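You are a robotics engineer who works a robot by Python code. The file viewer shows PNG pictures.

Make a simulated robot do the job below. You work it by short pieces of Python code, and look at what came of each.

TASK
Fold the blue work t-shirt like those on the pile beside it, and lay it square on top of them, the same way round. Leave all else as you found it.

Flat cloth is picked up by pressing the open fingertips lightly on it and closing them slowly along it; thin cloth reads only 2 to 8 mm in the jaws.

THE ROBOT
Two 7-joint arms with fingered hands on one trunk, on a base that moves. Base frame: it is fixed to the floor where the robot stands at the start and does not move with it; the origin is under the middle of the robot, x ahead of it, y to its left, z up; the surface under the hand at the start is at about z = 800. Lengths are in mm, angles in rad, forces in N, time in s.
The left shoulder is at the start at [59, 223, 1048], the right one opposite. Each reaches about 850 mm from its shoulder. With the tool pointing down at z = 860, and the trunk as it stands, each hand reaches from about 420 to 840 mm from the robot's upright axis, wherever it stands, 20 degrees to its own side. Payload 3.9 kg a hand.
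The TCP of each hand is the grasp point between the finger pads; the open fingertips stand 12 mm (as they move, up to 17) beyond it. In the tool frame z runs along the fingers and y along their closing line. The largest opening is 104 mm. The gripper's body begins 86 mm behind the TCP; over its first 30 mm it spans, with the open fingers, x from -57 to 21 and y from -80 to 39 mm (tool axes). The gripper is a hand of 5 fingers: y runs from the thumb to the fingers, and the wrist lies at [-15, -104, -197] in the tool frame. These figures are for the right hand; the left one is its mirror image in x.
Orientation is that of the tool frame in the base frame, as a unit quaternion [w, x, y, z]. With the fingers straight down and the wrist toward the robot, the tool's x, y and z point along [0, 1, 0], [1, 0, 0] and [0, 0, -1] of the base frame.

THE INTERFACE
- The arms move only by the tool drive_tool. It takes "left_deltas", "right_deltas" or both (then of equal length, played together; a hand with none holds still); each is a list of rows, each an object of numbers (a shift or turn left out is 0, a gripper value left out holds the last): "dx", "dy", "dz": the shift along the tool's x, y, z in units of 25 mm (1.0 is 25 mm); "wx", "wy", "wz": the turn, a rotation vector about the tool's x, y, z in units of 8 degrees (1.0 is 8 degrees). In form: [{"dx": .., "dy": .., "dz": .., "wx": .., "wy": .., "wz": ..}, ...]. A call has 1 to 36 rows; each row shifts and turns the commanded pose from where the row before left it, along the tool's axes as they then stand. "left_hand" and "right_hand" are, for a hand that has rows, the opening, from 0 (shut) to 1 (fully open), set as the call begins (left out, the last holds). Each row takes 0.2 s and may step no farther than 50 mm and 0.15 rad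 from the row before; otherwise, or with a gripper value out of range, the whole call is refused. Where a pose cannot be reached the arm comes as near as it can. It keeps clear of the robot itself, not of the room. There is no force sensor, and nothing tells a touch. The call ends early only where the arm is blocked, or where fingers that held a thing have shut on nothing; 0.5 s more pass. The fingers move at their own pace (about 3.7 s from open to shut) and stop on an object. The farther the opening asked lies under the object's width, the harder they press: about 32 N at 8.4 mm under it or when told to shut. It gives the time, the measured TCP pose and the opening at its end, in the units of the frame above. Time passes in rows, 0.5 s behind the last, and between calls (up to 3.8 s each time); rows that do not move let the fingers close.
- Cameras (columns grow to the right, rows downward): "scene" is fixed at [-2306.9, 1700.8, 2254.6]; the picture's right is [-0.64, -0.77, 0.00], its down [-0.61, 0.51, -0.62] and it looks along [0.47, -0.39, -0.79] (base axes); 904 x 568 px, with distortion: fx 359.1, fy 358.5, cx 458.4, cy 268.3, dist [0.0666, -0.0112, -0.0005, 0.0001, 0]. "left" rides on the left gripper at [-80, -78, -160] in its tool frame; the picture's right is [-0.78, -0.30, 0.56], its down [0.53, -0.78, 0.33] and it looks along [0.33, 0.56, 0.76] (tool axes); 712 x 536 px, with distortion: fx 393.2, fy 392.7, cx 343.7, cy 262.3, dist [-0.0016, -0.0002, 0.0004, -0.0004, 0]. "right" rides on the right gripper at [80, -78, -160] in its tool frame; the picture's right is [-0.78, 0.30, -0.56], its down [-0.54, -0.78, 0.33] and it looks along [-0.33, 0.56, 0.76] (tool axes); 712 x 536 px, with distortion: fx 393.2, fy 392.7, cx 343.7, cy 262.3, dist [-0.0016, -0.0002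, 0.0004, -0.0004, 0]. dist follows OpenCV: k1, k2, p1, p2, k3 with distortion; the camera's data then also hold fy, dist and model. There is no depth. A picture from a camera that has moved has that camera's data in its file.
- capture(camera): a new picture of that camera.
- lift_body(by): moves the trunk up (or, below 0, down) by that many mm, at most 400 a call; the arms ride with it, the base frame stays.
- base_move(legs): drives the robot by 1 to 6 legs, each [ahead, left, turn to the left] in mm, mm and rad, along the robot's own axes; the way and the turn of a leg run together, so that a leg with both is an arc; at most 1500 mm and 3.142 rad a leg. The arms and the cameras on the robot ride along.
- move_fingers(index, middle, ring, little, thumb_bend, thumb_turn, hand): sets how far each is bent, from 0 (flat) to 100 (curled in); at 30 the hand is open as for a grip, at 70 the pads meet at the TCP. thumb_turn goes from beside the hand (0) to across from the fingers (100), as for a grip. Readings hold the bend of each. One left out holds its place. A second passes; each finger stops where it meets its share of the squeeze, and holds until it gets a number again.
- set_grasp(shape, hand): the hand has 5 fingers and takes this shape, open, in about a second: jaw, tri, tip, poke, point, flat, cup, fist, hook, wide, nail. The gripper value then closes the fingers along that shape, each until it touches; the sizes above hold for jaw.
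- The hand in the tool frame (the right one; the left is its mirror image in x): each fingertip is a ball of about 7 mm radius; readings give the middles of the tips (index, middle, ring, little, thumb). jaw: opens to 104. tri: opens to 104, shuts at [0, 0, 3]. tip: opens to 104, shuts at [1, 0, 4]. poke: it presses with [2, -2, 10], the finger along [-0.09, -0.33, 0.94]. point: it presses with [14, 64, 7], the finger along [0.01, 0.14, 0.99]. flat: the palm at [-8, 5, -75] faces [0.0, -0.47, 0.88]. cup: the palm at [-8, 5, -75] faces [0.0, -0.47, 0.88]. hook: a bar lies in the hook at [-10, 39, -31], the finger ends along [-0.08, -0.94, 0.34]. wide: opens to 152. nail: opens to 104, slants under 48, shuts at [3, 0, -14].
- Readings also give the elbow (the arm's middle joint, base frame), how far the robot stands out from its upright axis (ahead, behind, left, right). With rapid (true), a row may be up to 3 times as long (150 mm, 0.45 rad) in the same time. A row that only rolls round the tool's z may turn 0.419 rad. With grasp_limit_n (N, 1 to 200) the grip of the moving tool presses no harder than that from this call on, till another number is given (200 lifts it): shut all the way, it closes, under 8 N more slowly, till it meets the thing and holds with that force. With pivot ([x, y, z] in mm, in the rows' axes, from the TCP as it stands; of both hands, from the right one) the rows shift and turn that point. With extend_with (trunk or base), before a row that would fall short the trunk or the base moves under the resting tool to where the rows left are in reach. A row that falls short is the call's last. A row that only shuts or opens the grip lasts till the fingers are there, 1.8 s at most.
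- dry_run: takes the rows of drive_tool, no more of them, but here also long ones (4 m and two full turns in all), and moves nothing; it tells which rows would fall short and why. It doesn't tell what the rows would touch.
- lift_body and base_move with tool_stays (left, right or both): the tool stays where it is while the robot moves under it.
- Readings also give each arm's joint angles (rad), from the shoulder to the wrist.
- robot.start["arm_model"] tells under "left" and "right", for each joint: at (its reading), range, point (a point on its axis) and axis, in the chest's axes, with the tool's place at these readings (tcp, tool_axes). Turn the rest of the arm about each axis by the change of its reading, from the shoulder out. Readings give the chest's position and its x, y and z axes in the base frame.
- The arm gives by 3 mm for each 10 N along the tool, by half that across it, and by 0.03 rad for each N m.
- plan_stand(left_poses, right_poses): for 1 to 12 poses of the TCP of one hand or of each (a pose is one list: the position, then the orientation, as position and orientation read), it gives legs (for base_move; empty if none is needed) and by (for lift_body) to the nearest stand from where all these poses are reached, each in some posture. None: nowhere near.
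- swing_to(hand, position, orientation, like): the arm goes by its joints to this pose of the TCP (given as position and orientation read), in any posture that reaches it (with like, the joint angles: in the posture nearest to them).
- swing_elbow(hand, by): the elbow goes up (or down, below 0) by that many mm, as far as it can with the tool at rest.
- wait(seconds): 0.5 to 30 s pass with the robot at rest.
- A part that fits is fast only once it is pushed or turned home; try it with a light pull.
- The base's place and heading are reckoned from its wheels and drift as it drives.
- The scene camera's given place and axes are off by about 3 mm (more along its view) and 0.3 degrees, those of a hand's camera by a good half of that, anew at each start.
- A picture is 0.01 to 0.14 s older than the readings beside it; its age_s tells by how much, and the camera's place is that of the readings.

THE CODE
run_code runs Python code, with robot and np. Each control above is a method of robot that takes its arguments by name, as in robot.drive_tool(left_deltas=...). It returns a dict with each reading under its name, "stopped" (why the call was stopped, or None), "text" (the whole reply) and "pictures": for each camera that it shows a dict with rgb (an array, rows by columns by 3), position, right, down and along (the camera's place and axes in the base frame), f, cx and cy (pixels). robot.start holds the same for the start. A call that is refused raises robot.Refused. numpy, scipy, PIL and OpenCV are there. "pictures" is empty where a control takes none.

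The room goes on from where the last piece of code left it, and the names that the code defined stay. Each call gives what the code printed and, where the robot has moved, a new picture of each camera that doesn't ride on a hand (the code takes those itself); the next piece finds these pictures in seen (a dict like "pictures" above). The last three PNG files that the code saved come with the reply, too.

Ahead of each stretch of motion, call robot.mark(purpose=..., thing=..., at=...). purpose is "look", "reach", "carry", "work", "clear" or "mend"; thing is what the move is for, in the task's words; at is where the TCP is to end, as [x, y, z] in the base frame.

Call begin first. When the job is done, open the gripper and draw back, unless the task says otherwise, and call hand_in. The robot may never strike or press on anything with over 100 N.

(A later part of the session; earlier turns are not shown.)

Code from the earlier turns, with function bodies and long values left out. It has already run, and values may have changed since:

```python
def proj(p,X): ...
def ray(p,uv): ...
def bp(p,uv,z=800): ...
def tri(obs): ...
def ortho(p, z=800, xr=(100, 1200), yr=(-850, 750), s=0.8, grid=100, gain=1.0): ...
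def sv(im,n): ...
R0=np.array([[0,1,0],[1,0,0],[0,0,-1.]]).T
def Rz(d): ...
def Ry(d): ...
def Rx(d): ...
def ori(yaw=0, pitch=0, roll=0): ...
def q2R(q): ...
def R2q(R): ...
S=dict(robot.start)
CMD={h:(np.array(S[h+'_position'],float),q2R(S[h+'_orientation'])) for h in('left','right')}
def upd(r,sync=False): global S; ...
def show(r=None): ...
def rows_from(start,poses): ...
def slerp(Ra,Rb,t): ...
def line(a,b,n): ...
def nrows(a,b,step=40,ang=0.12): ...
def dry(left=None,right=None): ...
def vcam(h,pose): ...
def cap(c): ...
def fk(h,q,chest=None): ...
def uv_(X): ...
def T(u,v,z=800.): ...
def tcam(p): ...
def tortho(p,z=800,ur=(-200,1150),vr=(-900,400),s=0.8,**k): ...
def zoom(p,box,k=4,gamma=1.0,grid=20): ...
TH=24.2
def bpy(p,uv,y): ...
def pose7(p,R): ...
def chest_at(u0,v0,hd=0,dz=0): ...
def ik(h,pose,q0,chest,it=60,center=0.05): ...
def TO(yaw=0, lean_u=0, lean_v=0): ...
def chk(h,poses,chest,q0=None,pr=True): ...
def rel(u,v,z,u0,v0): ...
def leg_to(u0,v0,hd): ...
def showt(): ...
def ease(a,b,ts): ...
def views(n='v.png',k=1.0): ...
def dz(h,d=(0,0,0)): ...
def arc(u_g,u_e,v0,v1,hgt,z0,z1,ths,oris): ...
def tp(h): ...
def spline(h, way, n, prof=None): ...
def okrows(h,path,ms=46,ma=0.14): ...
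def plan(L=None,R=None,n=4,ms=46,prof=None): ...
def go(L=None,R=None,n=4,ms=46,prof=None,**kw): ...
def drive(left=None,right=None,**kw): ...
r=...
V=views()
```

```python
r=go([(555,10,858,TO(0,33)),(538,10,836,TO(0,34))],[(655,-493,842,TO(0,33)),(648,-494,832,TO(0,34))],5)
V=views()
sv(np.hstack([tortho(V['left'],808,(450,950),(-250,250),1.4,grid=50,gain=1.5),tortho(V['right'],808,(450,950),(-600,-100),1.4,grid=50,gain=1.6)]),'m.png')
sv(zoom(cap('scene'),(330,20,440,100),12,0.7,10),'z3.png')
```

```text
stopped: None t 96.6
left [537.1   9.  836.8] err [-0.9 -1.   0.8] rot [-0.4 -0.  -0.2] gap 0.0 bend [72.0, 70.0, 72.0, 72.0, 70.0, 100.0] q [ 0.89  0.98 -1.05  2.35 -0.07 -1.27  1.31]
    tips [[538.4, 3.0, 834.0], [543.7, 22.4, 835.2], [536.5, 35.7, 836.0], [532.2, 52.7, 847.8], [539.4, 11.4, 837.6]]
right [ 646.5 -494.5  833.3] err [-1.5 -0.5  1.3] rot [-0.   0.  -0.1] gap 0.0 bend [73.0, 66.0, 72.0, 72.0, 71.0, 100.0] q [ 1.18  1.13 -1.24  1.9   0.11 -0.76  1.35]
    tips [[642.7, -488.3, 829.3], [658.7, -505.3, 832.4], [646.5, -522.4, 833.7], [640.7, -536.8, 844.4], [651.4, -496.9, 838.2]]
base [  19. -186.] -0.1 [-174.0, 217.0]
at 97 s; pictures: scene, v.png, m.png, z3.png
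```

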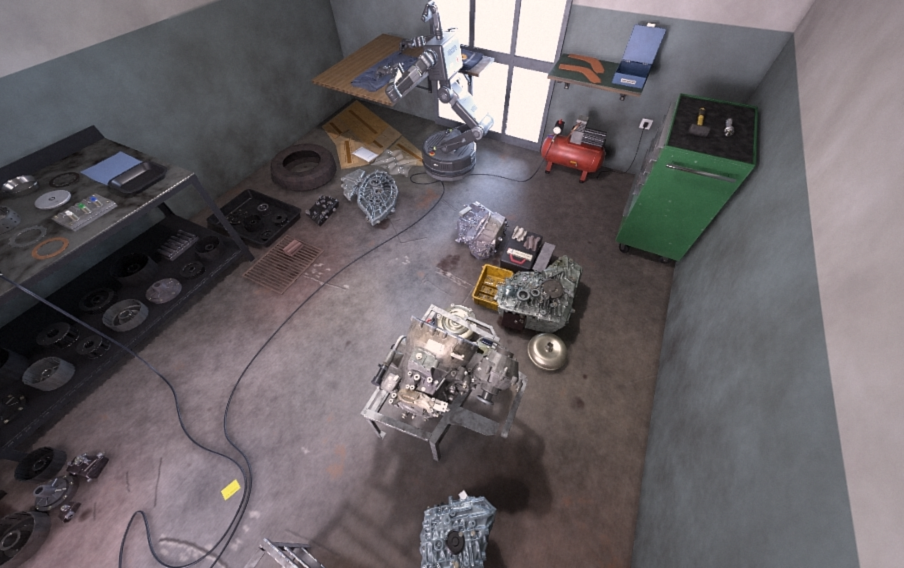

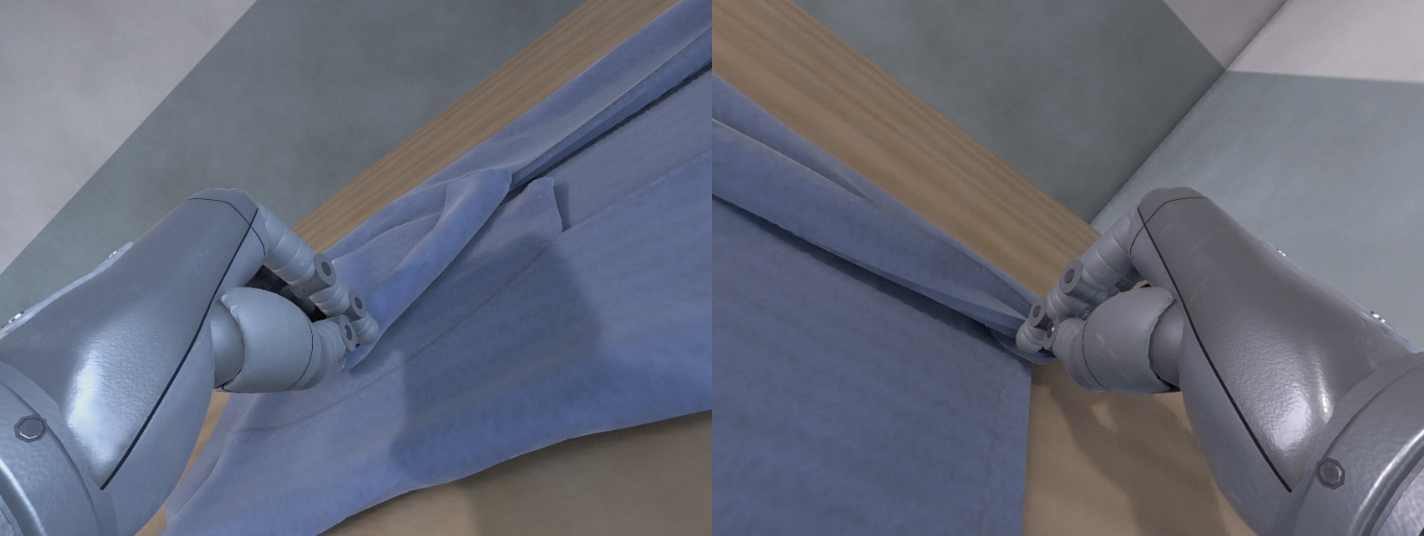

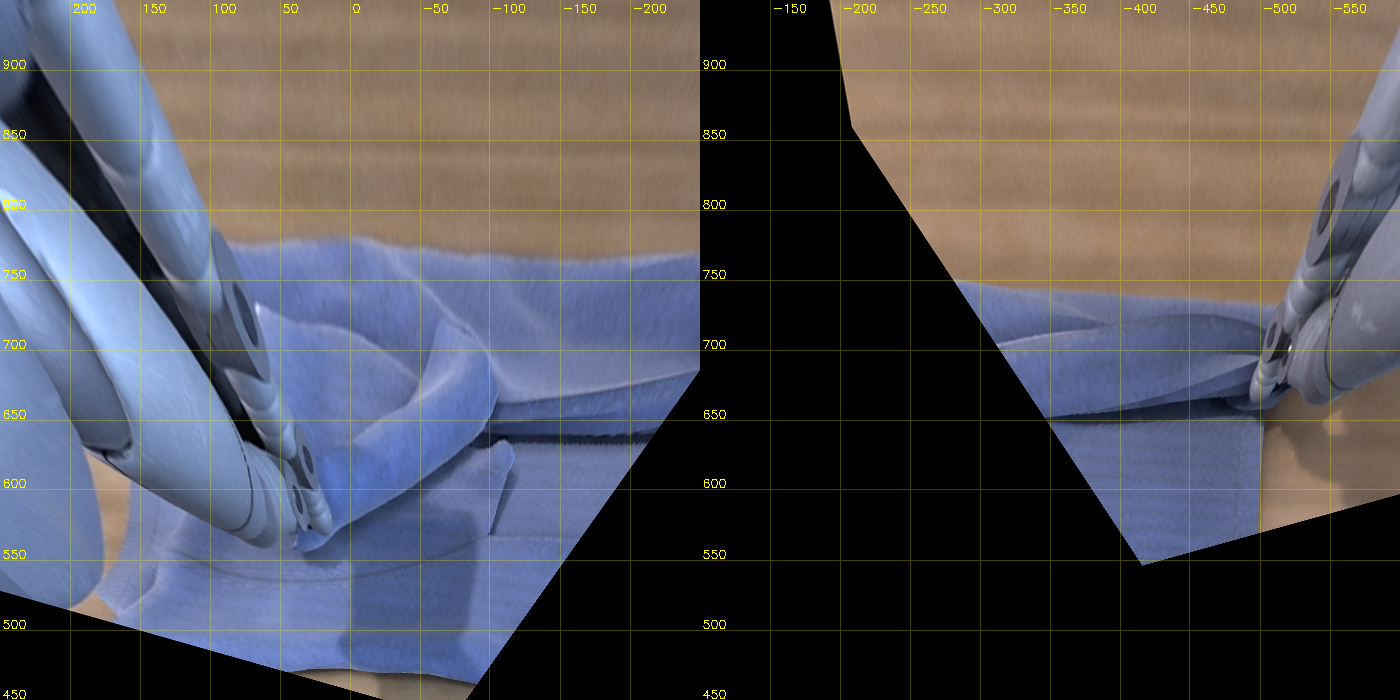

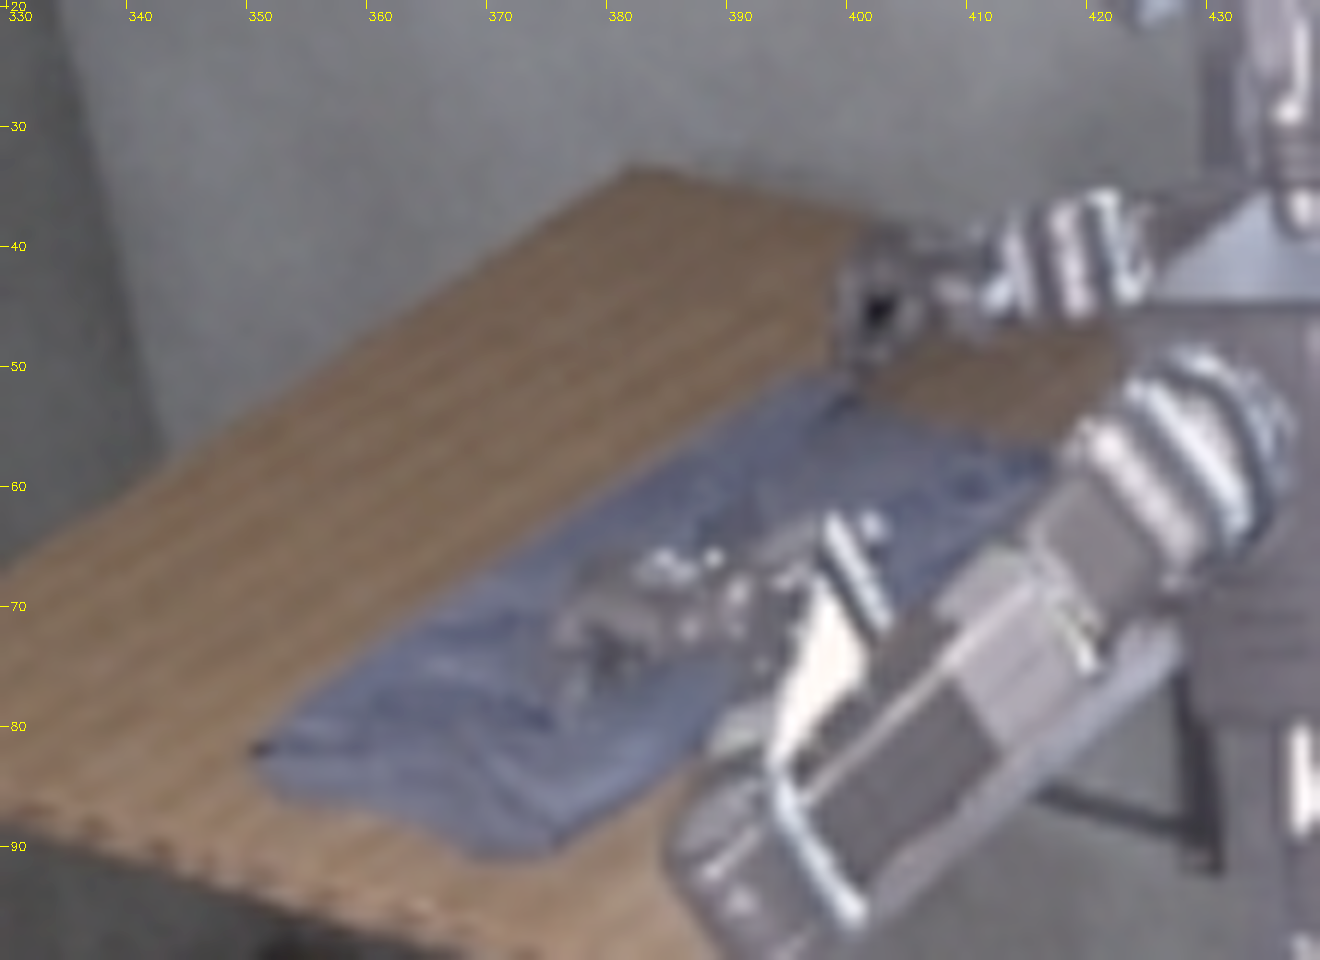

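```python
r=go([(523,10,830,TO(0,34))],[(634,-497,828,TO(0,34))],3)
V0=views('v0.png')
robot.mark(purpose='clear',thing='far side of the blue t-shirt',at=T(480,15,870).tolist())
r=go([(523,10,831,TO(0,28)),(520,10,829,TO(0,16)),(503,10,828,TO(0,6)),(485,12,836,TO(0,2)),(485,20,880,TO(0,0))],
     [(634,-497,829,TO(0,28)),(631,-497,826,TO(0,16)),(612,-497,823,TO(0,6)),(592,-497,828,TO(0,2)),(570,-497,875,TO(0,0))],15,left_hand=0.3,right_hand=0.3)
V=views()
sv(np.hstack([tortho(V['left'],806,(400,900),(-250,250),1.4,grid=50,gain=1.5),tortho(V['right'],806,(400,900),(-600,-100),1.4,grid=50,gain=1.6)]),'m.png')
```

```text
stopped: None t 97.6
left [522.    9.7 830. ] err [-1.  -0.3  0. ] rot [-0.4 -0.  -0.2] gap 0.0 bend [72.0, 70.0, 72.0, 72.0, 70.0, 100.0] q [ 0.85  1.   -1.05  2.38 -0.11 -1.29  1.34]
    tips [[523.3, 3.6, 827.2], [528.6, 23.0, 828.4], [521.5, 36.4, 829.2], [517.1, 53.3, 841.0], [524.4, 12.1, 830.8]]
right [ 632.9 -497.4  828.5] err [-1.1 -0.4  0.5] rot [ 0.  -0.1  0. ] gap 0.0 bend [73.0, 66.0, 72.0, 72.0, 71.0, 100.0] q [ 1.19  1.17 -1.28  1.94  0.07 -0.76  1.4 ]
    tips [[629.1, -491.2, 824.5], [645.2, -508.2, 827.6], [633.0, -525.3, 828.9], [627.3, -539.7, 839.6], [637.8, -499.8, 833.4]]
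base [  19. -186.] -0.1 [-174.0, 217.0]
stopped: None t 101.2
left [484.   19.7 880.2] err [-1.  -0.3  0.2] rot [ 0.1 -0.1 -0.1] gap 28.9 bend [58.0, 58.0, 58.0, 58.0, 59.0, 100.0] q [ 1.25  0.95 -0.89  2.28  0.92 -1.68  1.07]
    tips [[507.5, 13.7, 876.5], [506.5, 30.8, 875.7], [507.8, 46.1, 880.1], [509.3, 61.2, 892.6], [459.3, 19.5, 877.5]]
right [ 568.3 -497.9  875.8] err [-1.7 -0.9  0.8] rot [ 0.  -0.2 -0.1] gap 32.5 bend [59.0, 58.0, 58.0, 58.0, 58.0, 100.0] q [ 1.61  1.15 -1.33  1.91  1.11 -1.23  0.8 ]
    tips [[590.5, -491.7, 871.2], [590.9, -508.8, 873.4], [591.2, -524.5, 876.0], [593.2, -540.2, 887.2], [544.6, -498.2, 872.6]]
base [  19. -186.] -0.1 [-174.0, 217.0]
at 101 s; pictures: scene, v0.png, v.png, m.png
```

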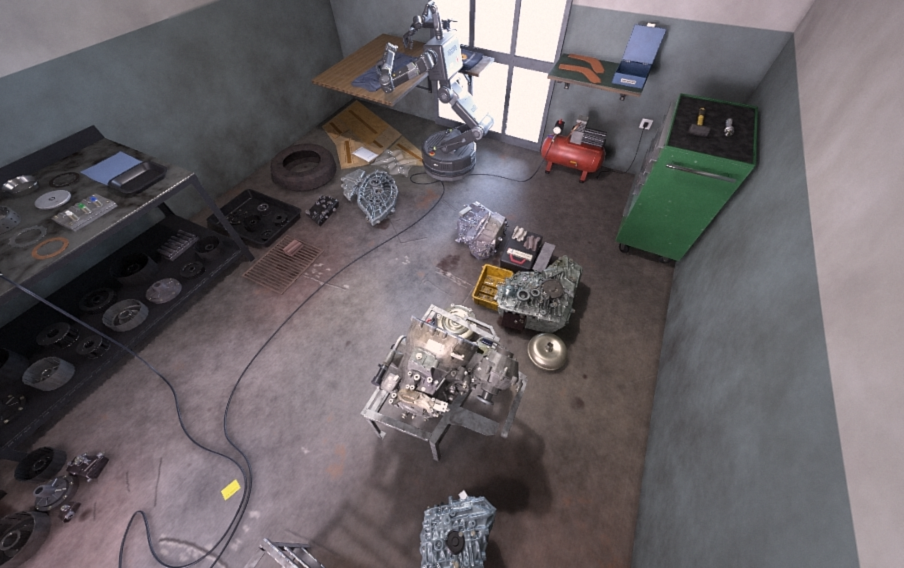

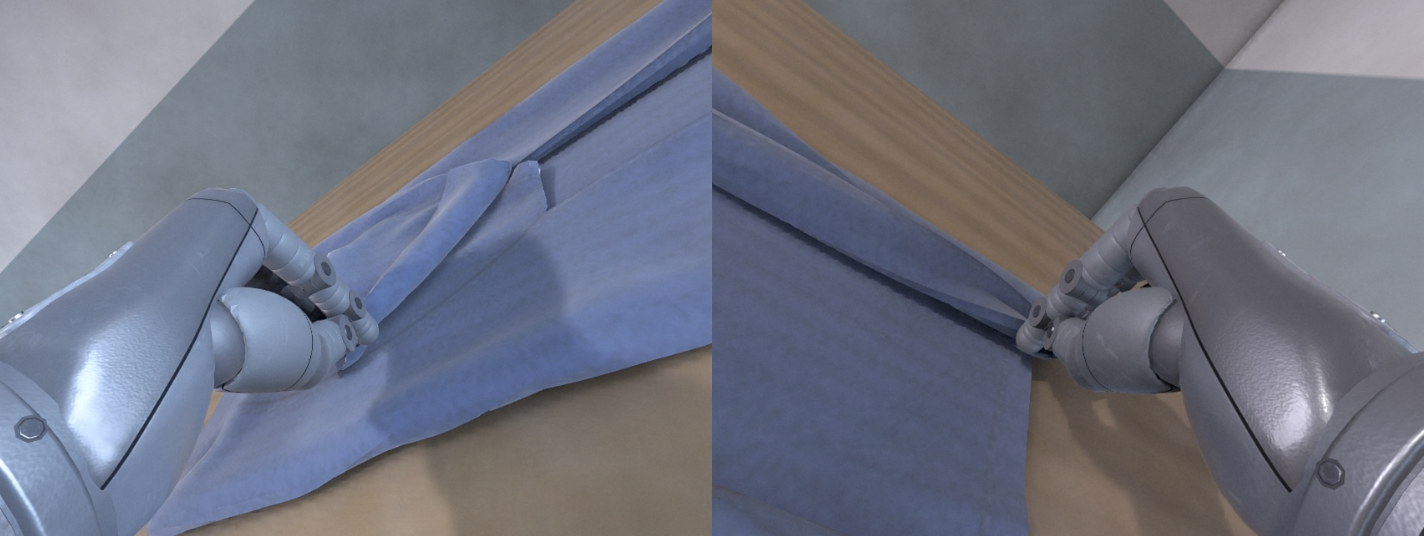

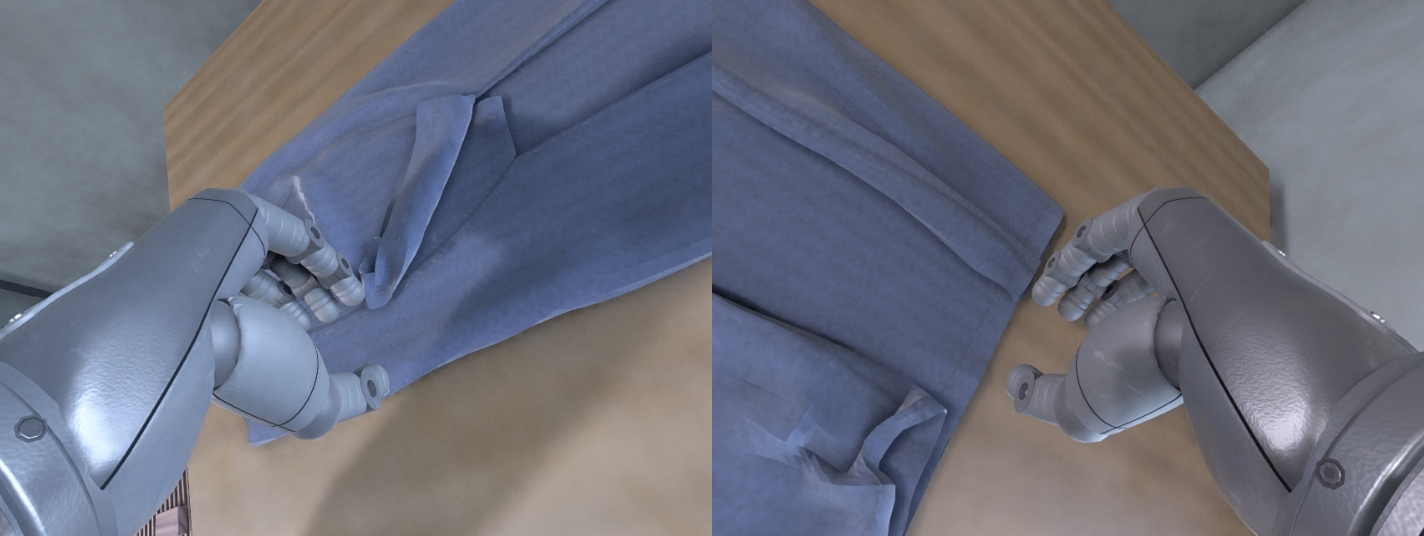

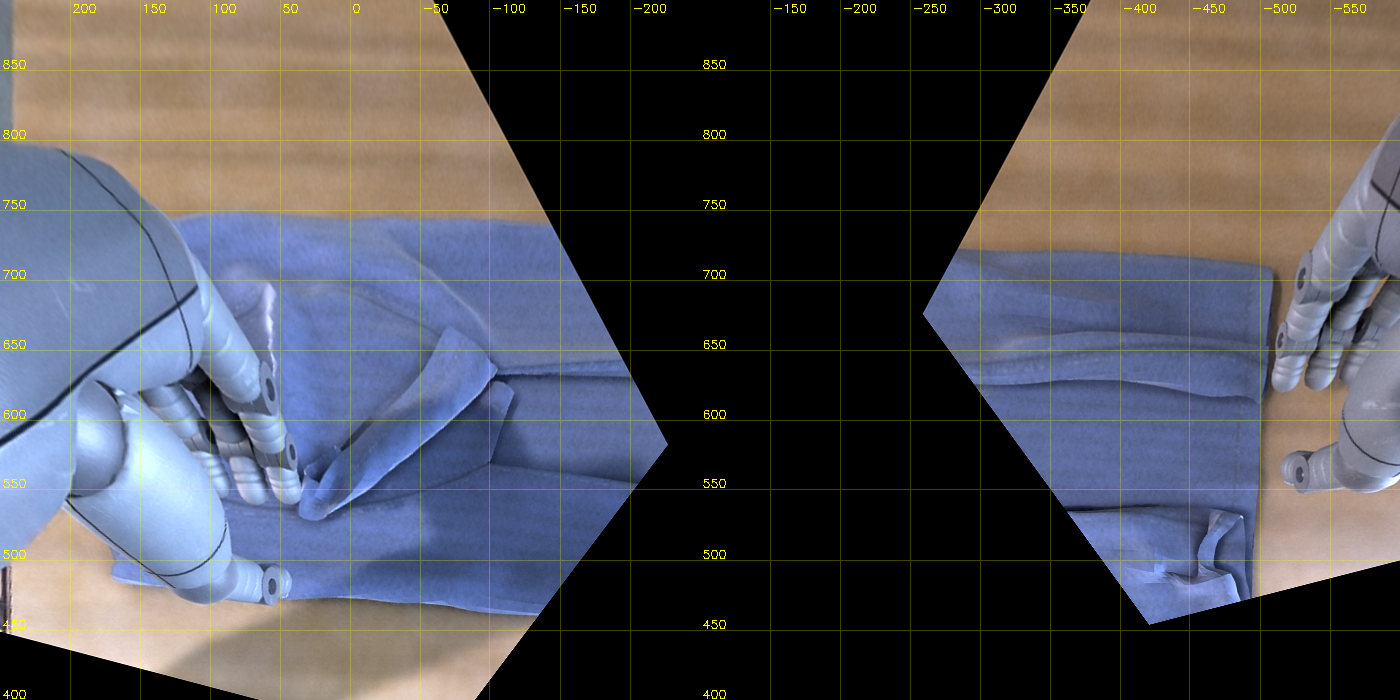

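```python
G0=V
def rot2(p,c0,c1,deg):
    return (Rz(deg)[:2,:2]@(np.array(p)-c0)+c1)
c0=np.array([595,-155.]);
def rotpath(p,z,c1,ts,yaw0=-92.5,tilt=0,tot=92.5):
    out=[]
    for t in ts:
        c=c0+(np.array(c1)-c0)*t**2; q=rot2(p,c0,c,tot*t)
        out.append((T(q[0],q[1],z),Rz(TH)@Rz(yaw0+tot*t)@Ry(-tilt)@R0))
    return out
for u0,v0 in ((19,-186),(40,-186)):
    ch=chest_at(u0,v0);print(u0)
    ts=np.linspace(0,1,5)
    chk('left',rotpath((604,60),815,(575,-200),ts),ch,S['left_joint angles'])
    chk('right',[(T(570,-450,900),TO(-30)),(T(580,-380,900),TO(-60))]+rotpath((590,-329),813,(575,-200),ts),ch,S['right_joint angles'])
```

```text
19
   left [604.  60. 815.] err 0 marg 0.48 [ 1.44  0.7  -1.09  1.08  1.85 -1.53 -1.29] elb [331. 234. 979.]
   left [518.  43. 815.] err 0 marg 0.75 [ 1.25  1.03 -1.03  1.76  1.71 -1.18 -0.62] elb [243. 310. 971.]
   left [441. -11. 815.] err 0 marg 0.26 [ 1.22  1.14 -1.1   2.26  1.23 -1.07  0.28] elb [215. 327. 979.]
   left [386. -96. 815.] err 0 marg 0.00 [ 1.49  0.81 -1.48  2.51  0.78 -1.47  1.29] elb [311. 261. 991.]
   left [ 360. -200.  815.] err 0 marg 0.19 [ 1.95  0.14 -1.86  2.33  1.02 -1.64  2.24] elb [ 399.   63. 1109.]
   right [ 570. -450.  900.] err 0 marg 0.42 [ 1.89  0.91 -1.6   1.91  1.04 -1.58  1.51] elb [ 293. -655. 1080.]
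   right [ 580. -380.  900.] err 0 marg 0.28 [ 2.11  0.5  -1.92  1.66  1.33 -1.73  2.13] elb [ 357. -550. 1148.]
   right [ 590. -329.  813.] err 0 marg 0.20 [ 1.92  0.18 -2.02  1.24  1.55 -1.81  2.59] elb [ 399. -451. 1099.]
   right [ 657. -320.  813.] err 0 marg 0.28 [ 1.8   0.17 -1.82  1.08  1.18 -1.72  2.11] elb [ 404. -446. 1062.]
   right [ 712. -290.  813.] err 0 marg 0.46 [ 1.69  0.12 -1.6   0.92  0.9  -1.54  1.64] elb [ 405. -428. 1030.]
   right [ 745. -246.  813.] err 0 marg 0.45 [ 1.62  0.05 -1.43  0.78  0.79 -1.32  1.2 ] elb [ 404. -405. 1011.]
   right [ 749. -197.  813.] err 0 marg 0.41 [ 1.59  0.01 -1.33  0.74  0.85 -1.13  0.8 ] elb [ 402. -394. 1002.]
40
   left [604.  60. 815.] err 0 marg 0.51 [ 1.41  0.77 -1.08  1.21  1.87 -1.5  -1.23] elb [336. 252. 975.]
   left [518.  43. 815.] err 0 marg 0.67 [ 1.22  1.09 -1.02  1.85  1.71 -1.16 -0.58] elb [249. 319. 975.]
   left [441. -11. 815.] err 0 marg 0.18 [ 1.19  1.18 -1.09  2.33  1.2  -1.06  0.33] elb [224. 333. 982.]
   left [386. -96. 815.] err 44 marg 0.00 [ 1.51  0.81 -1.52  2.51  0.76 -1.5   1.36] elb [334. 260. 994.]
   left [ 360. -200.  815.] err 0 marg 0.14 [ 1.97  0.09 -1.87  2.37  1.05 -1.65  2.33] elb [ 419.   47. 1118.]
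   right [ 570. -450.  900.] err 0 marg 0.40 [ 1.91  0.94 -1.62  1.99  1.05 -1.6   1.55] elb [ 304. -663. 1082.]
   right [ 580. -380.  900.] err 0 marg 0.27 [ 2.14  0.53 -1.94  1.75  1.36 -1.74  2.19] elb [ 371. -558. 1155.]
   right [ 590. -329.  813.] err 0 marg 0.22 [ 1.96  0.21 -2.05  1.35  1.6  -1.79  2.67] elb [ 417. -459. 1110.]
   right [ 657. -320.  813.] err 0 marg 0.28 [ 1.84  0.21 -1.87  1.21  1.23 -1.73  2.19] elb [ 422. -459. 1073.]
   right [ 712. -290.  813.] err 0 marg 0.43 [ 1.71  0.18 -1.66  1.07  0.95 -1.57  1.73] elb [ 425. -447. 1038.]
   right [ 745. -246.  813.] err 0 marg 0.52 [ 1.63  0.12 -1.48  0.96  0.82 -1.37  1.3 ] elb [ 424. -429. 1014.]
   right [ 749. -197.  813.] err 0 marg 0.49 [ 1.58  0.09 -1.37  0.93  0.84 -1.19  0.9 ] elb [ 423. -419. 1000.]
at 101 s; pictures: none, as the robot has not moved
```

```python
robot.mark(purpose='reach',thing='middle line of the side-folded blue t-shirt',at=T(550,90,960).tolist())
r=go([(510,60,935,TO(-15,0)),(550,110,975,TO(-32,0))],[(560,-470,930,TO(-10,0)),(545,-420,970,TO(-25,0))],6,left_hand=1,right_hand=1)
G1=views()
sv(np.vstack([tortho(G1[c],806,(400,850),(-620,300),1.5,grid=50,gain=1.4) for c in V]),'m.png')
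```

```text
stopped: None t 103.6
left [548.8 110.3 975. ] err [-1.2  0.3  0. ] rot [-0.2  0.1 -0.1] gap 103.0 bend [31.0, 30.0, 30.0, 31.0, 33.0, 97.0] q [ 1.4   1.03 -0.7   1.77  1.45 -1.52  0.07]
    tips [[592.8, 75.2, 971.2], [605.0, 88.0, 970.3], [614.4, 101.8, 974.2], [619.5, 116.9, 994.3], [498.2, 142.1, 972.9]]
right [ 543.1 -420.3  971.4] err [-1.9 -0.3  1.4] rot [-0.2 -0.3  0.2] gap 97.2 bend [30.0, 30.0, 30.0, 31.0, 35.0, 97.0] q [ 1.83  0.86 -1.28  1.98  1.09 -1.82  1.4 ]
    tips [[598.9, -439.6, 969.4], [591.9, -454.7, 968.3], [585.6, -470.8, 970.9], [576.7, -483.4, 991.1], [489.1, -396.3, 970.1]]
base [  19. -186.] -0.1 [-174.0, 217.0]
at 104 s; pictures: scene, v.png, m.png
```

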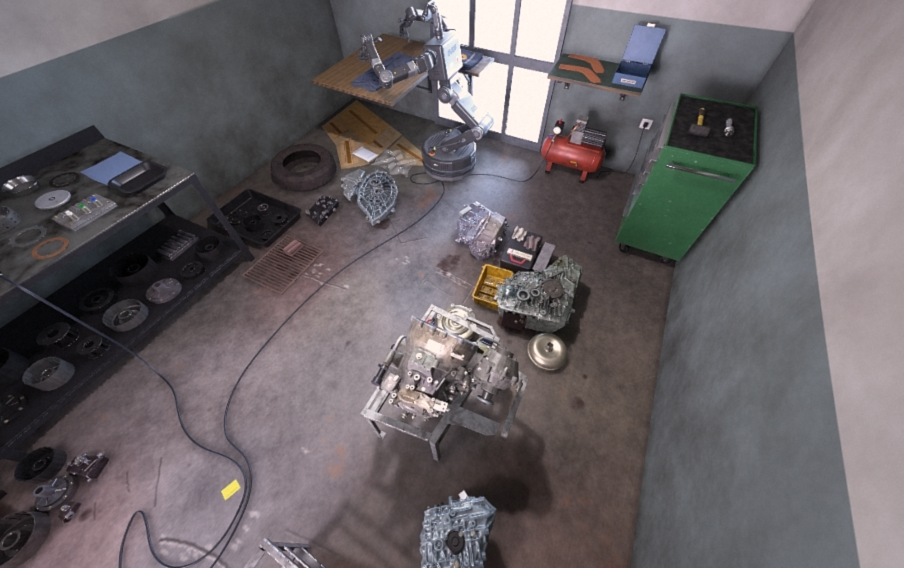

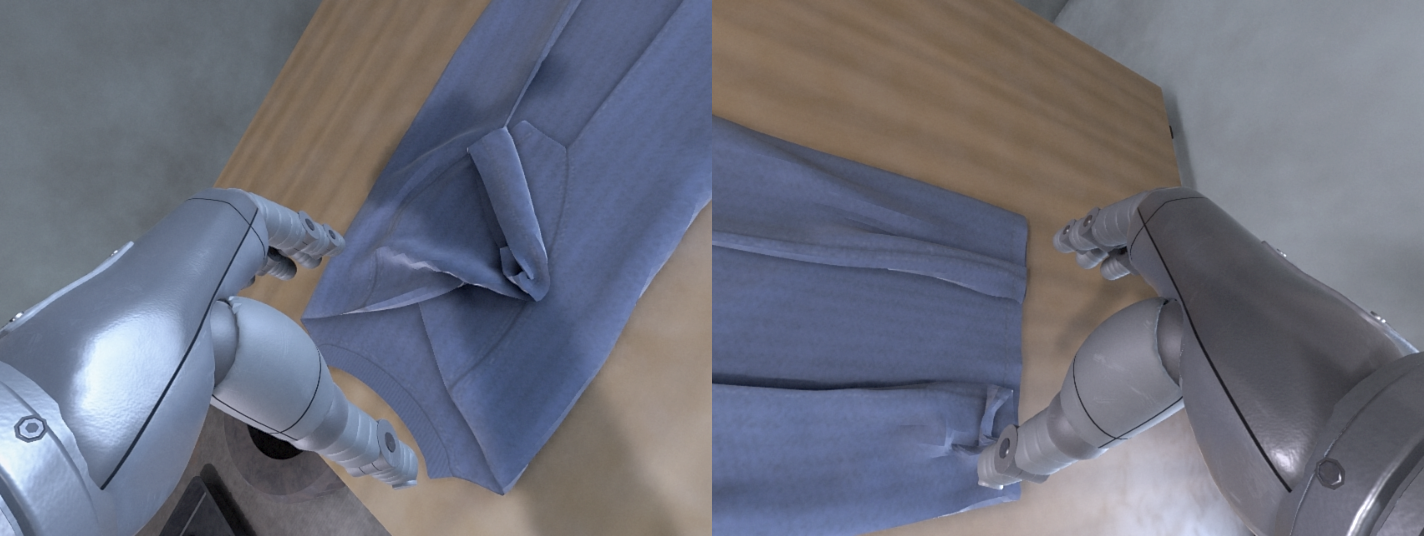

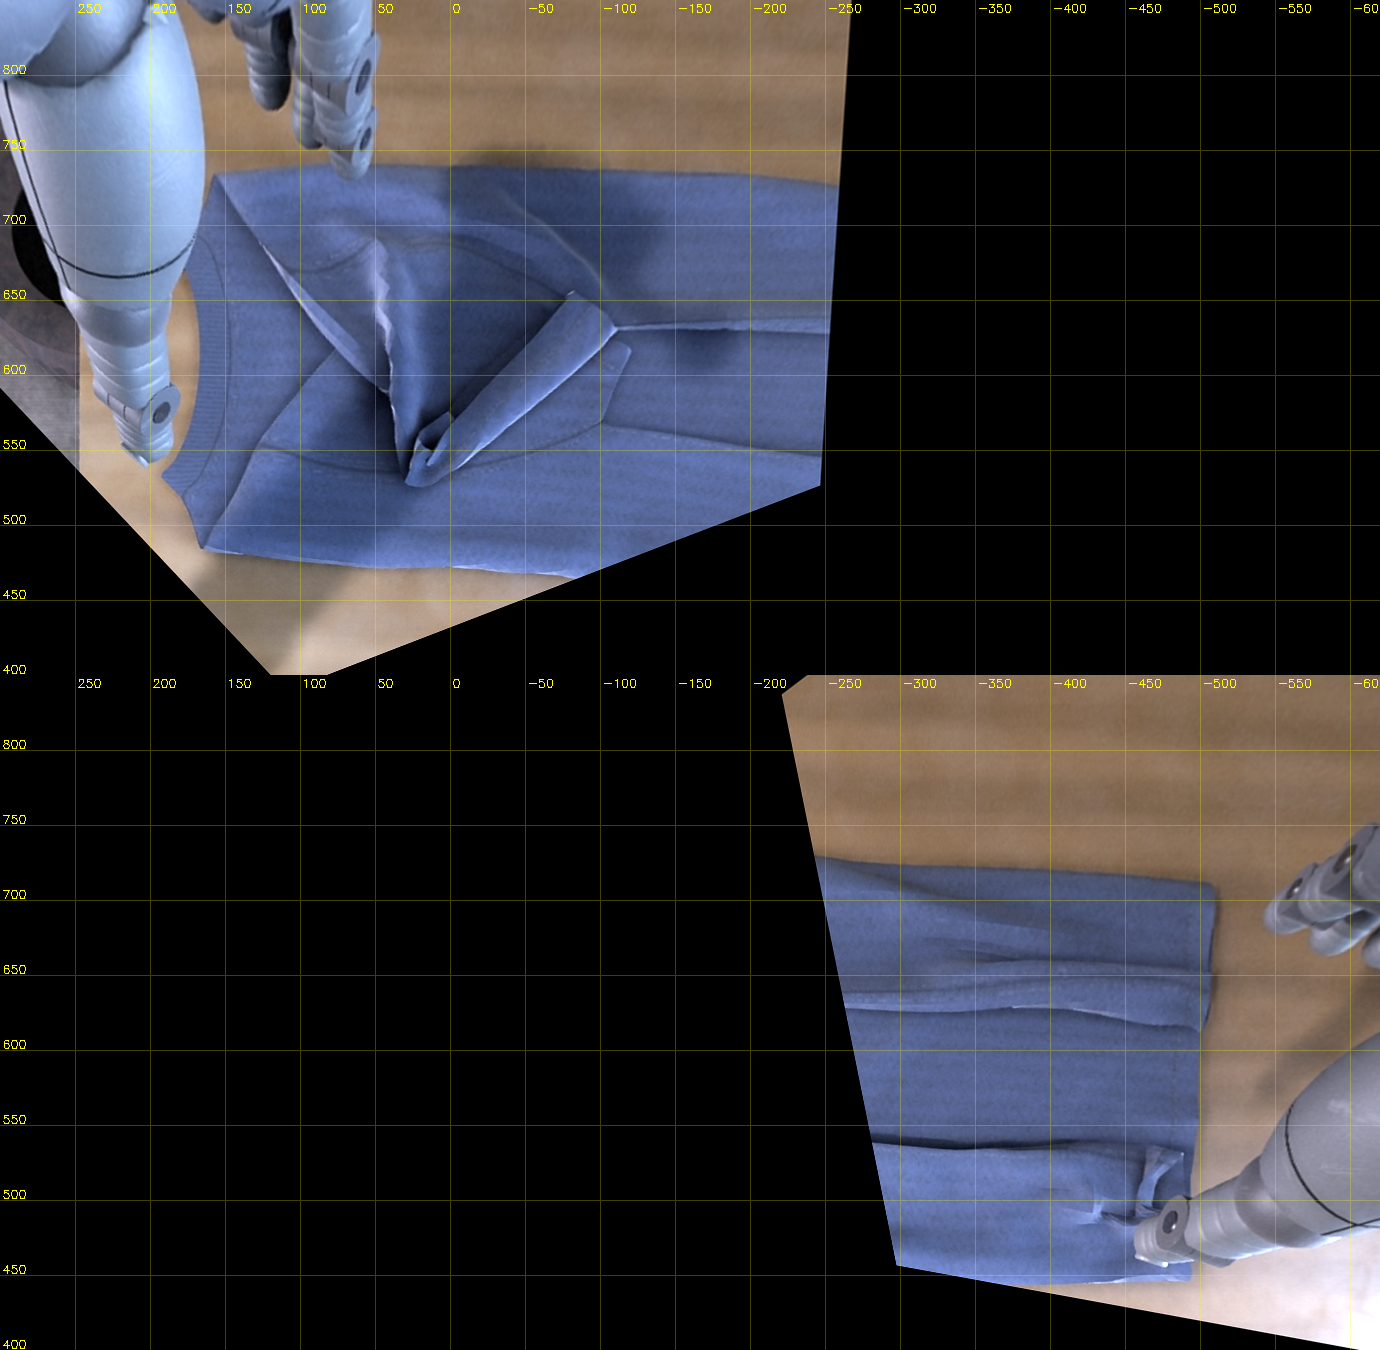

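```python
def rotpath(p,z,c1,n,tilt,yaw0=-92.5,tot=92.5,t0=0,t1=1):
    out=[]
    for i in range(1,n+1):
        t=t0+(t1-t0)*i/n
        c=c0+(np.array(c1)-c0)*np.array([1,1])*t; q=rot2(p,c0,c,tot*t)
        out.append((T(q[0],q[1],z),Rz(TH)@Rz(yaw0+tot*t)@Ry(-tilt)@R0))
    return out
PL,PR=(600,59),(585,-310);C1_=(605,-215)
oL=Rz(TH-92.5)@Ry(-3.35)@R0;oR=Rz(TH-92.5)@Ry(-1.0)@R0
Lw=[(580,80,900,slerp(CMD['left'][1],oL,.5)),(600,59,830,oL),(600,59,812.5,oL)]
Rw=[(570,-350,900,slerp(CMD['right'][1],oR,.5)),(585,-310,830,oR),(585,-310,810.2,oR)]
pl,pr=plan(Lw,Rw,9)
rl=rotpath(PL,812.8,C1_,14,3.35);rr=rotpath(PR,810.5,C1_,14,1.0)
sl=[(rl[-1][0]+T(-d,0,0),rl[-1][1]) for d in(25,49)];sr=[(rr[-1][0]+T(-d,0,0),rr[-1][1]) for d in(25,49)]
print(len(pl),dry(pl+rl+sl,pr+rr+sr))
```

```text
13 every row is in reach
left fingertips at the last pose, as now bent (base frame): [[455.0, -43.0, 812.0], [451.0, -27.0, 812.0], [444.0, -11.0, 815.0], [433.0, 1.0, 835.0], [347.0, -85.0, 807.0]]
right fingertips at the last pose, as now bent (base frame): [[788.0, 120.0, 809.0], [796.0, 105.0, 808.0], [804.0, 90.0, 811.0], [807.0, 75.0, 831.0], [684.0, 67.0, 809.0]]
at 106 s; pictures: scene
```

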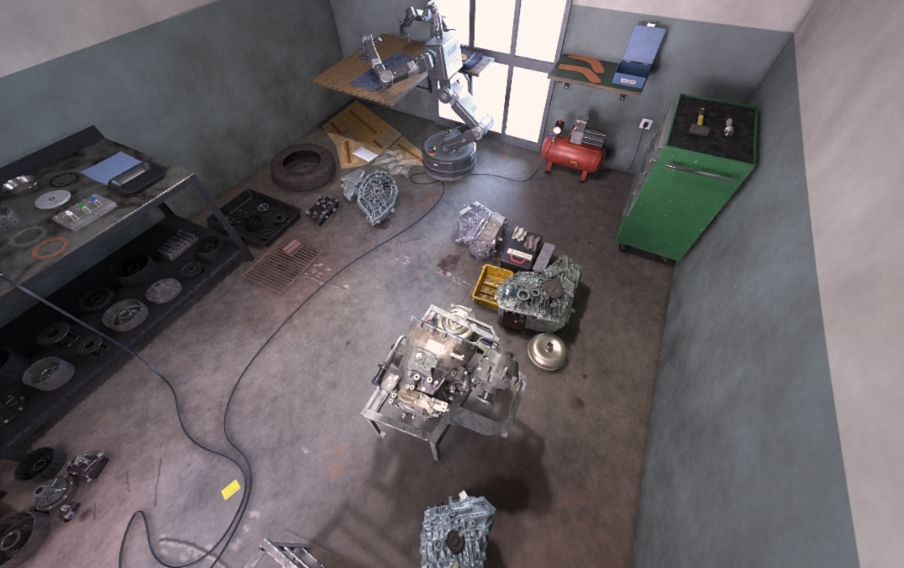

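```python
robot.mark(purpose='reach',thing='middle line of the side-folded blue t-shirt',at=T(600,59,813).tolist())
r=drive(pl,pr);showt()
V0=views('v0.png')
```

```text
stopped: None t 108.9
left [598.9  59.1 813.4] err [-1.1  0.1  0.9] rot [-0.2  0.  -0. ] gap 103.0 bend [31.0, 30.0, 30.0, 31.0, 30.0, 97.0] q [ 1.28  0.66 -0.8   1.11  1.72 -1.63 -1.27]
    tips [[590.5, 2.5, 814.0], [607.2, -1.0, 812.4], [622.7, -1.9, 815.8], [639.5, 2.0, 836.2], [601.3, 119.1, 808.1]]
right [ 583.5 -310.4  812.3] err [-1.5 -0.4  2.1] rot [-0.3  0.1  0.1] gap 97.2 bend [30.0, 30.0, 30.0, 31.0, 35.0, 97.0] q [ 1.86  0.16 -1.92  1.24  1.48 -1.89  2.63]
    tips [[587.0, -369.3, 811.2], [570.4, -368.6, 810.1], [553.1, -369.0, 812.8], [538.1, -365.2, 833.0], [586.4, -250.8, 810.0]]
base [  19. -186.] -0.1 [-174.0, 217.0]
at 109 s; pictures: scene, v0.png
```

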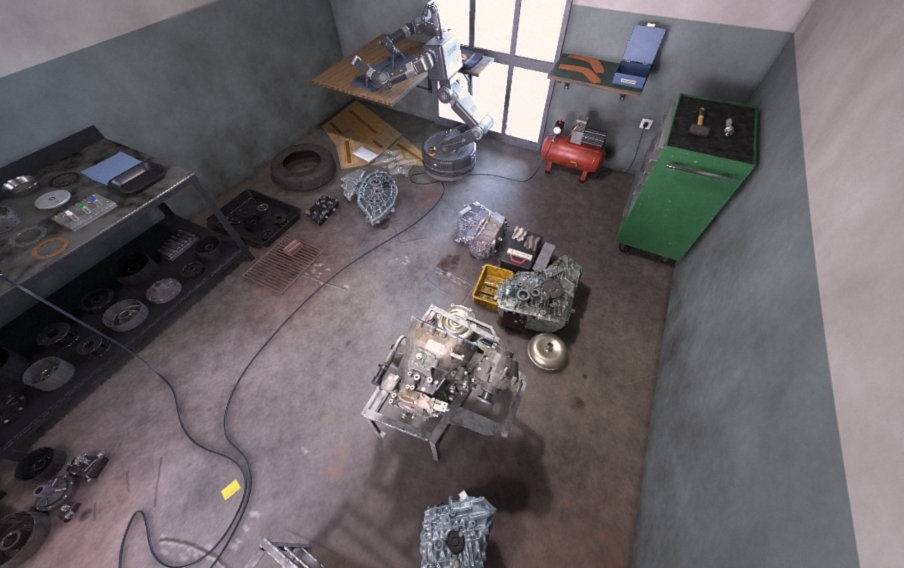

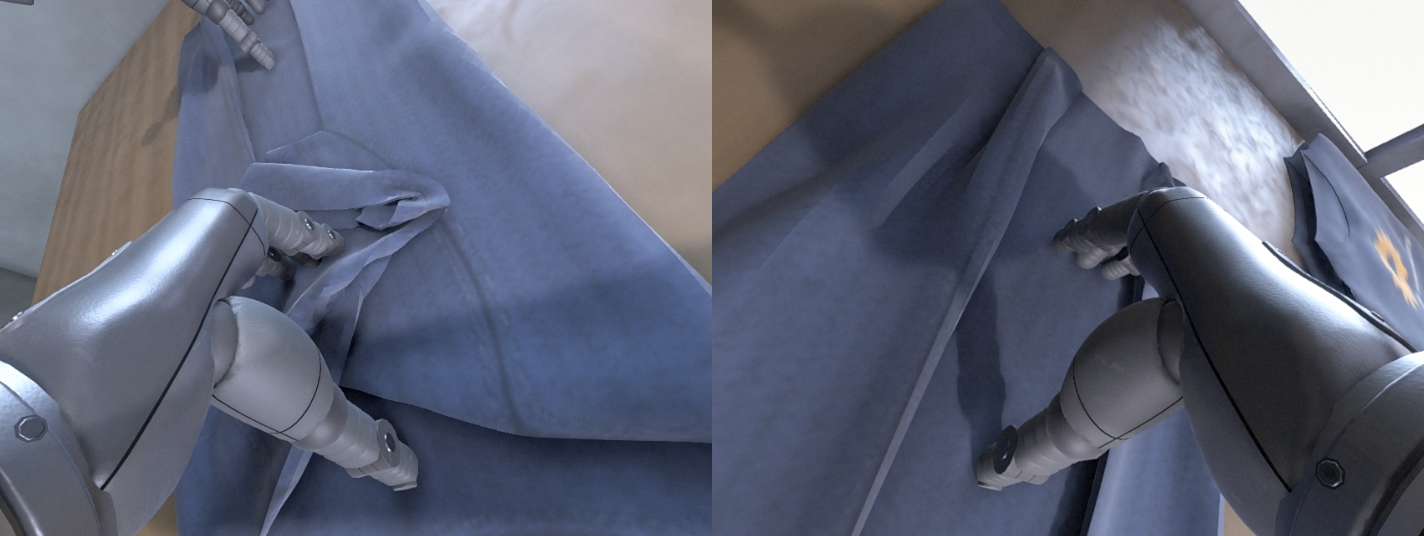

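```python
robot.mark(purpose='work',thing='turn the blue t-shirt on the table, collar toward the robot',at=T(391,-215,811).tolist())
rl=rotpath(PL,811.0,C1_,7,3.0,t1=0.36);rr=rotpath(PR,810.0,C1_,7,0.9,t1=0.36)
r=drive([(T(600,59,811.0),oL)]+rl,[(T(585,-310,810.0),oR)]+rr);showt()
V=views()
sv(zoom(cap('scene'),(330,20,440,110),11,0.7,10),'z3.png')
```

```text
stopped: None t 111.2
left [485.6   5.2 813.2] err [0.3 0.2 2.2] rot [-0.  -0.7 -0.2] gap 90.7 bend [35.0, 31.0, 30.0, 31.0, 38.0, 98.0] q [ 0.96  1.02 -0.75  2.03  1.43 -1.14 -0.25]
    tips [[506.5, -42.2, 812.0], [525.0, -39.4, 812.2], [538.8, -32.9, 815.9], [550.6, -20.5, 836.4], [455.7, 54.2, 808.4]]
right [ 673.7 -311.5  812.1] err [-1.6  0.1  2.1] rot [-0.5  0.1  0. ] gap 93.6 bend [30.0, 30.0, 30.0, 31.0, 38.0, 97.0] q [ 1.88  0.14 -1.98  1.09  1.26 -1.55  2.  ]
    tips [[708.8, -359.0, 811.0], [694.6, -367.5, 809.9], [680.3, -377.2, 812.7], [665.8, -382.3, 832.9], [645.1, -261.6, 809.8]]
base [  19. -186.] -0.1 [-174.0, 217.0]
at 112 s; pictures: scene, v.png, z3.png
```

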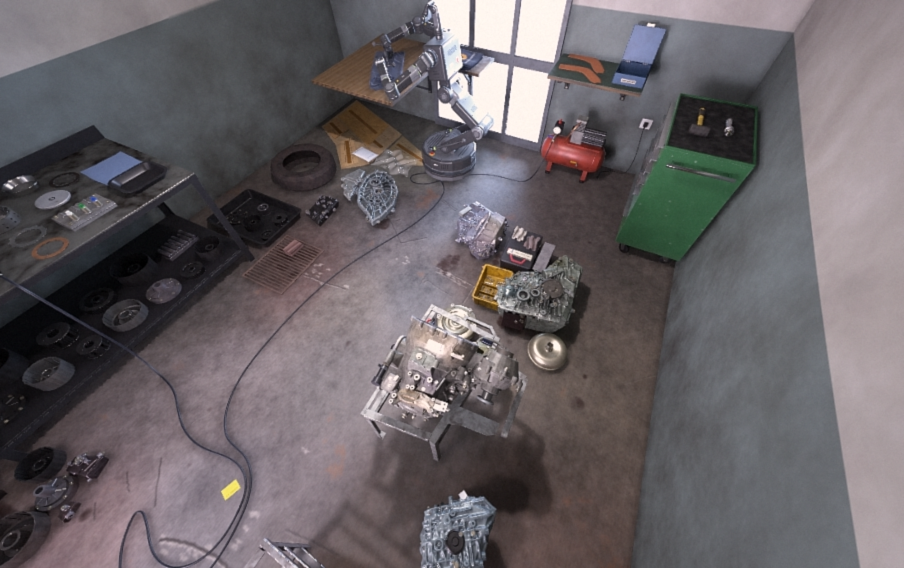

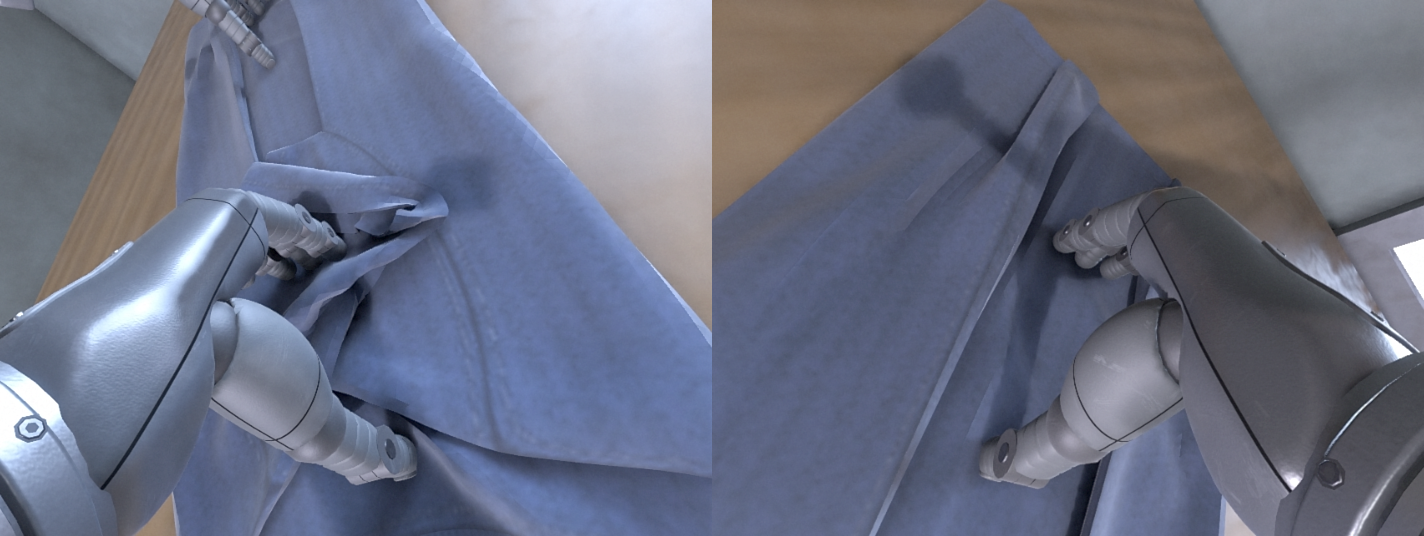

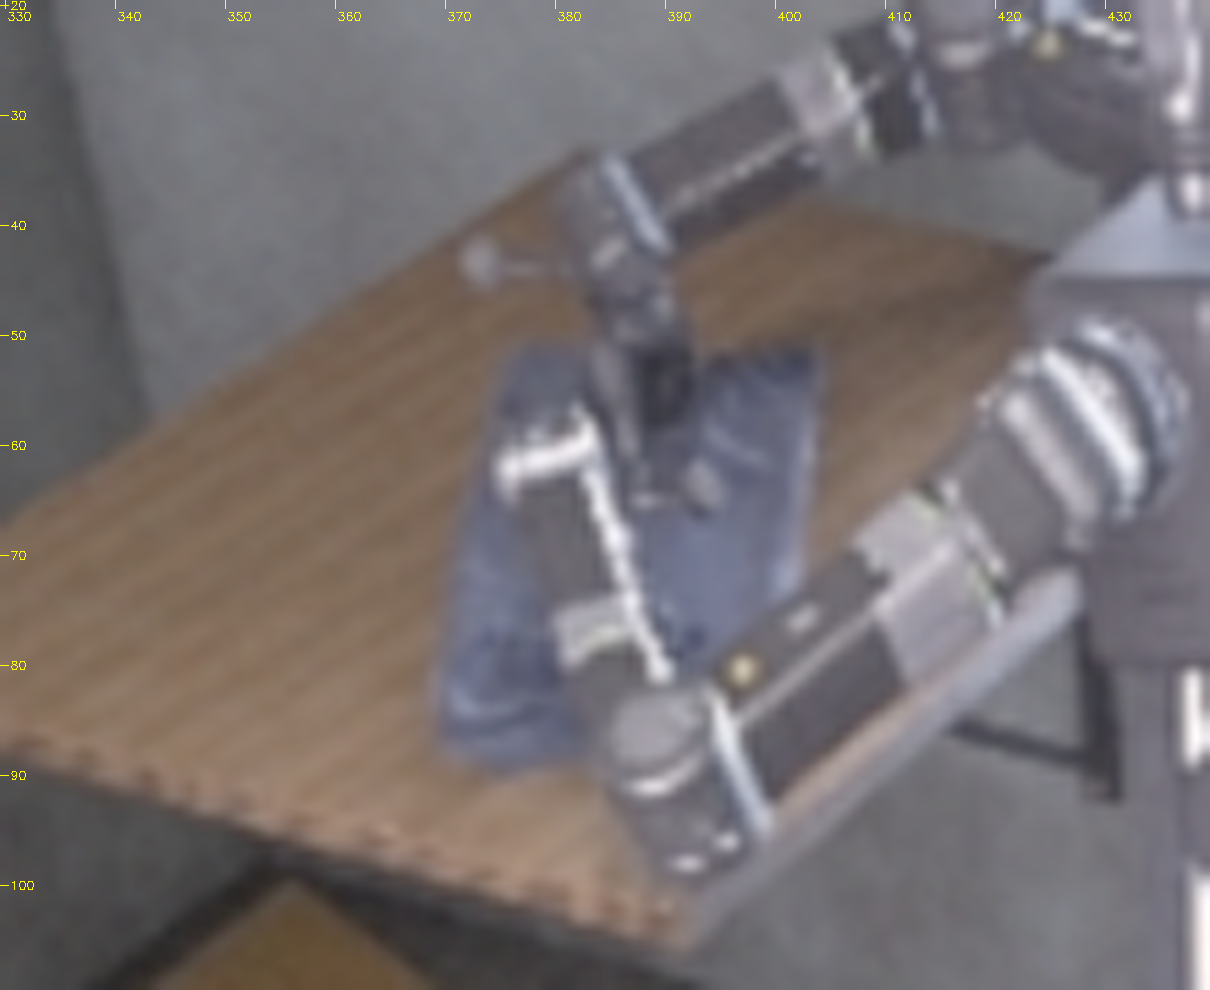

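```python
rl=rotpath(PL,811.3,C1_,12,2.7,t0=0.36,t1=1);rr=rotpath(PR,810.2,C1_,12,0.9,t0=0.36,t1=1)
r=drive(rl,rr,left_hand=1,right_hand=1);showt()
V=views()
sv(zoom(cap('scene'),(330,20,440,110),11,0.7,10),'z3.png')
sv(np.hstack([tortho(V[c],805,(200,1000),(-450,0),1.3,grid=50,gain=1.4) for c in V]),'m.png')
```

```text
stopped: stopped in row 9 (left hand): the arm was blocked; the commanded pose is now the measured one t 116.2
left [ 405.7 -115.9  814.3] err [0. 0. 0.] rot [0. 0. 0.] gap 93.3 bend [36.0, 31.0, 30.0, 31.0, 36.0, 97.0] q [ 0.96  0.61 -0.97  2.46  0.57 -1.71  0.94]
    tips [[448.5, -142.8, 812.3], [463.3, -130.4, 813.8], [471.2, -115.7, 816.7], [473.6, -98.6, 837.1], [352.3, -93.7, 809.1]]
right [ 741.  -265.9  813.1] err [0. 0. 0.] rot [0. 0. 0.] gap 96.5 bend [30.0, 30.0, 30.0, 31.0, 36.0, 97.0] q [ 1.82  0.09 -1.93  0.88  1.2  -1.15  1.38]
    tips [[797.1, -284.3, 811.6], [791.4, -299.5, 809.9], [785.4, -314.7, 813.1], [775.5, -328.3, 833.5], [688.6, -241.8, 810.6]]
base [  19. -186.] -0.1 [-175.0, 216.0]
at 117 s; pictures: scene, v.png, z3.png, m.png
```

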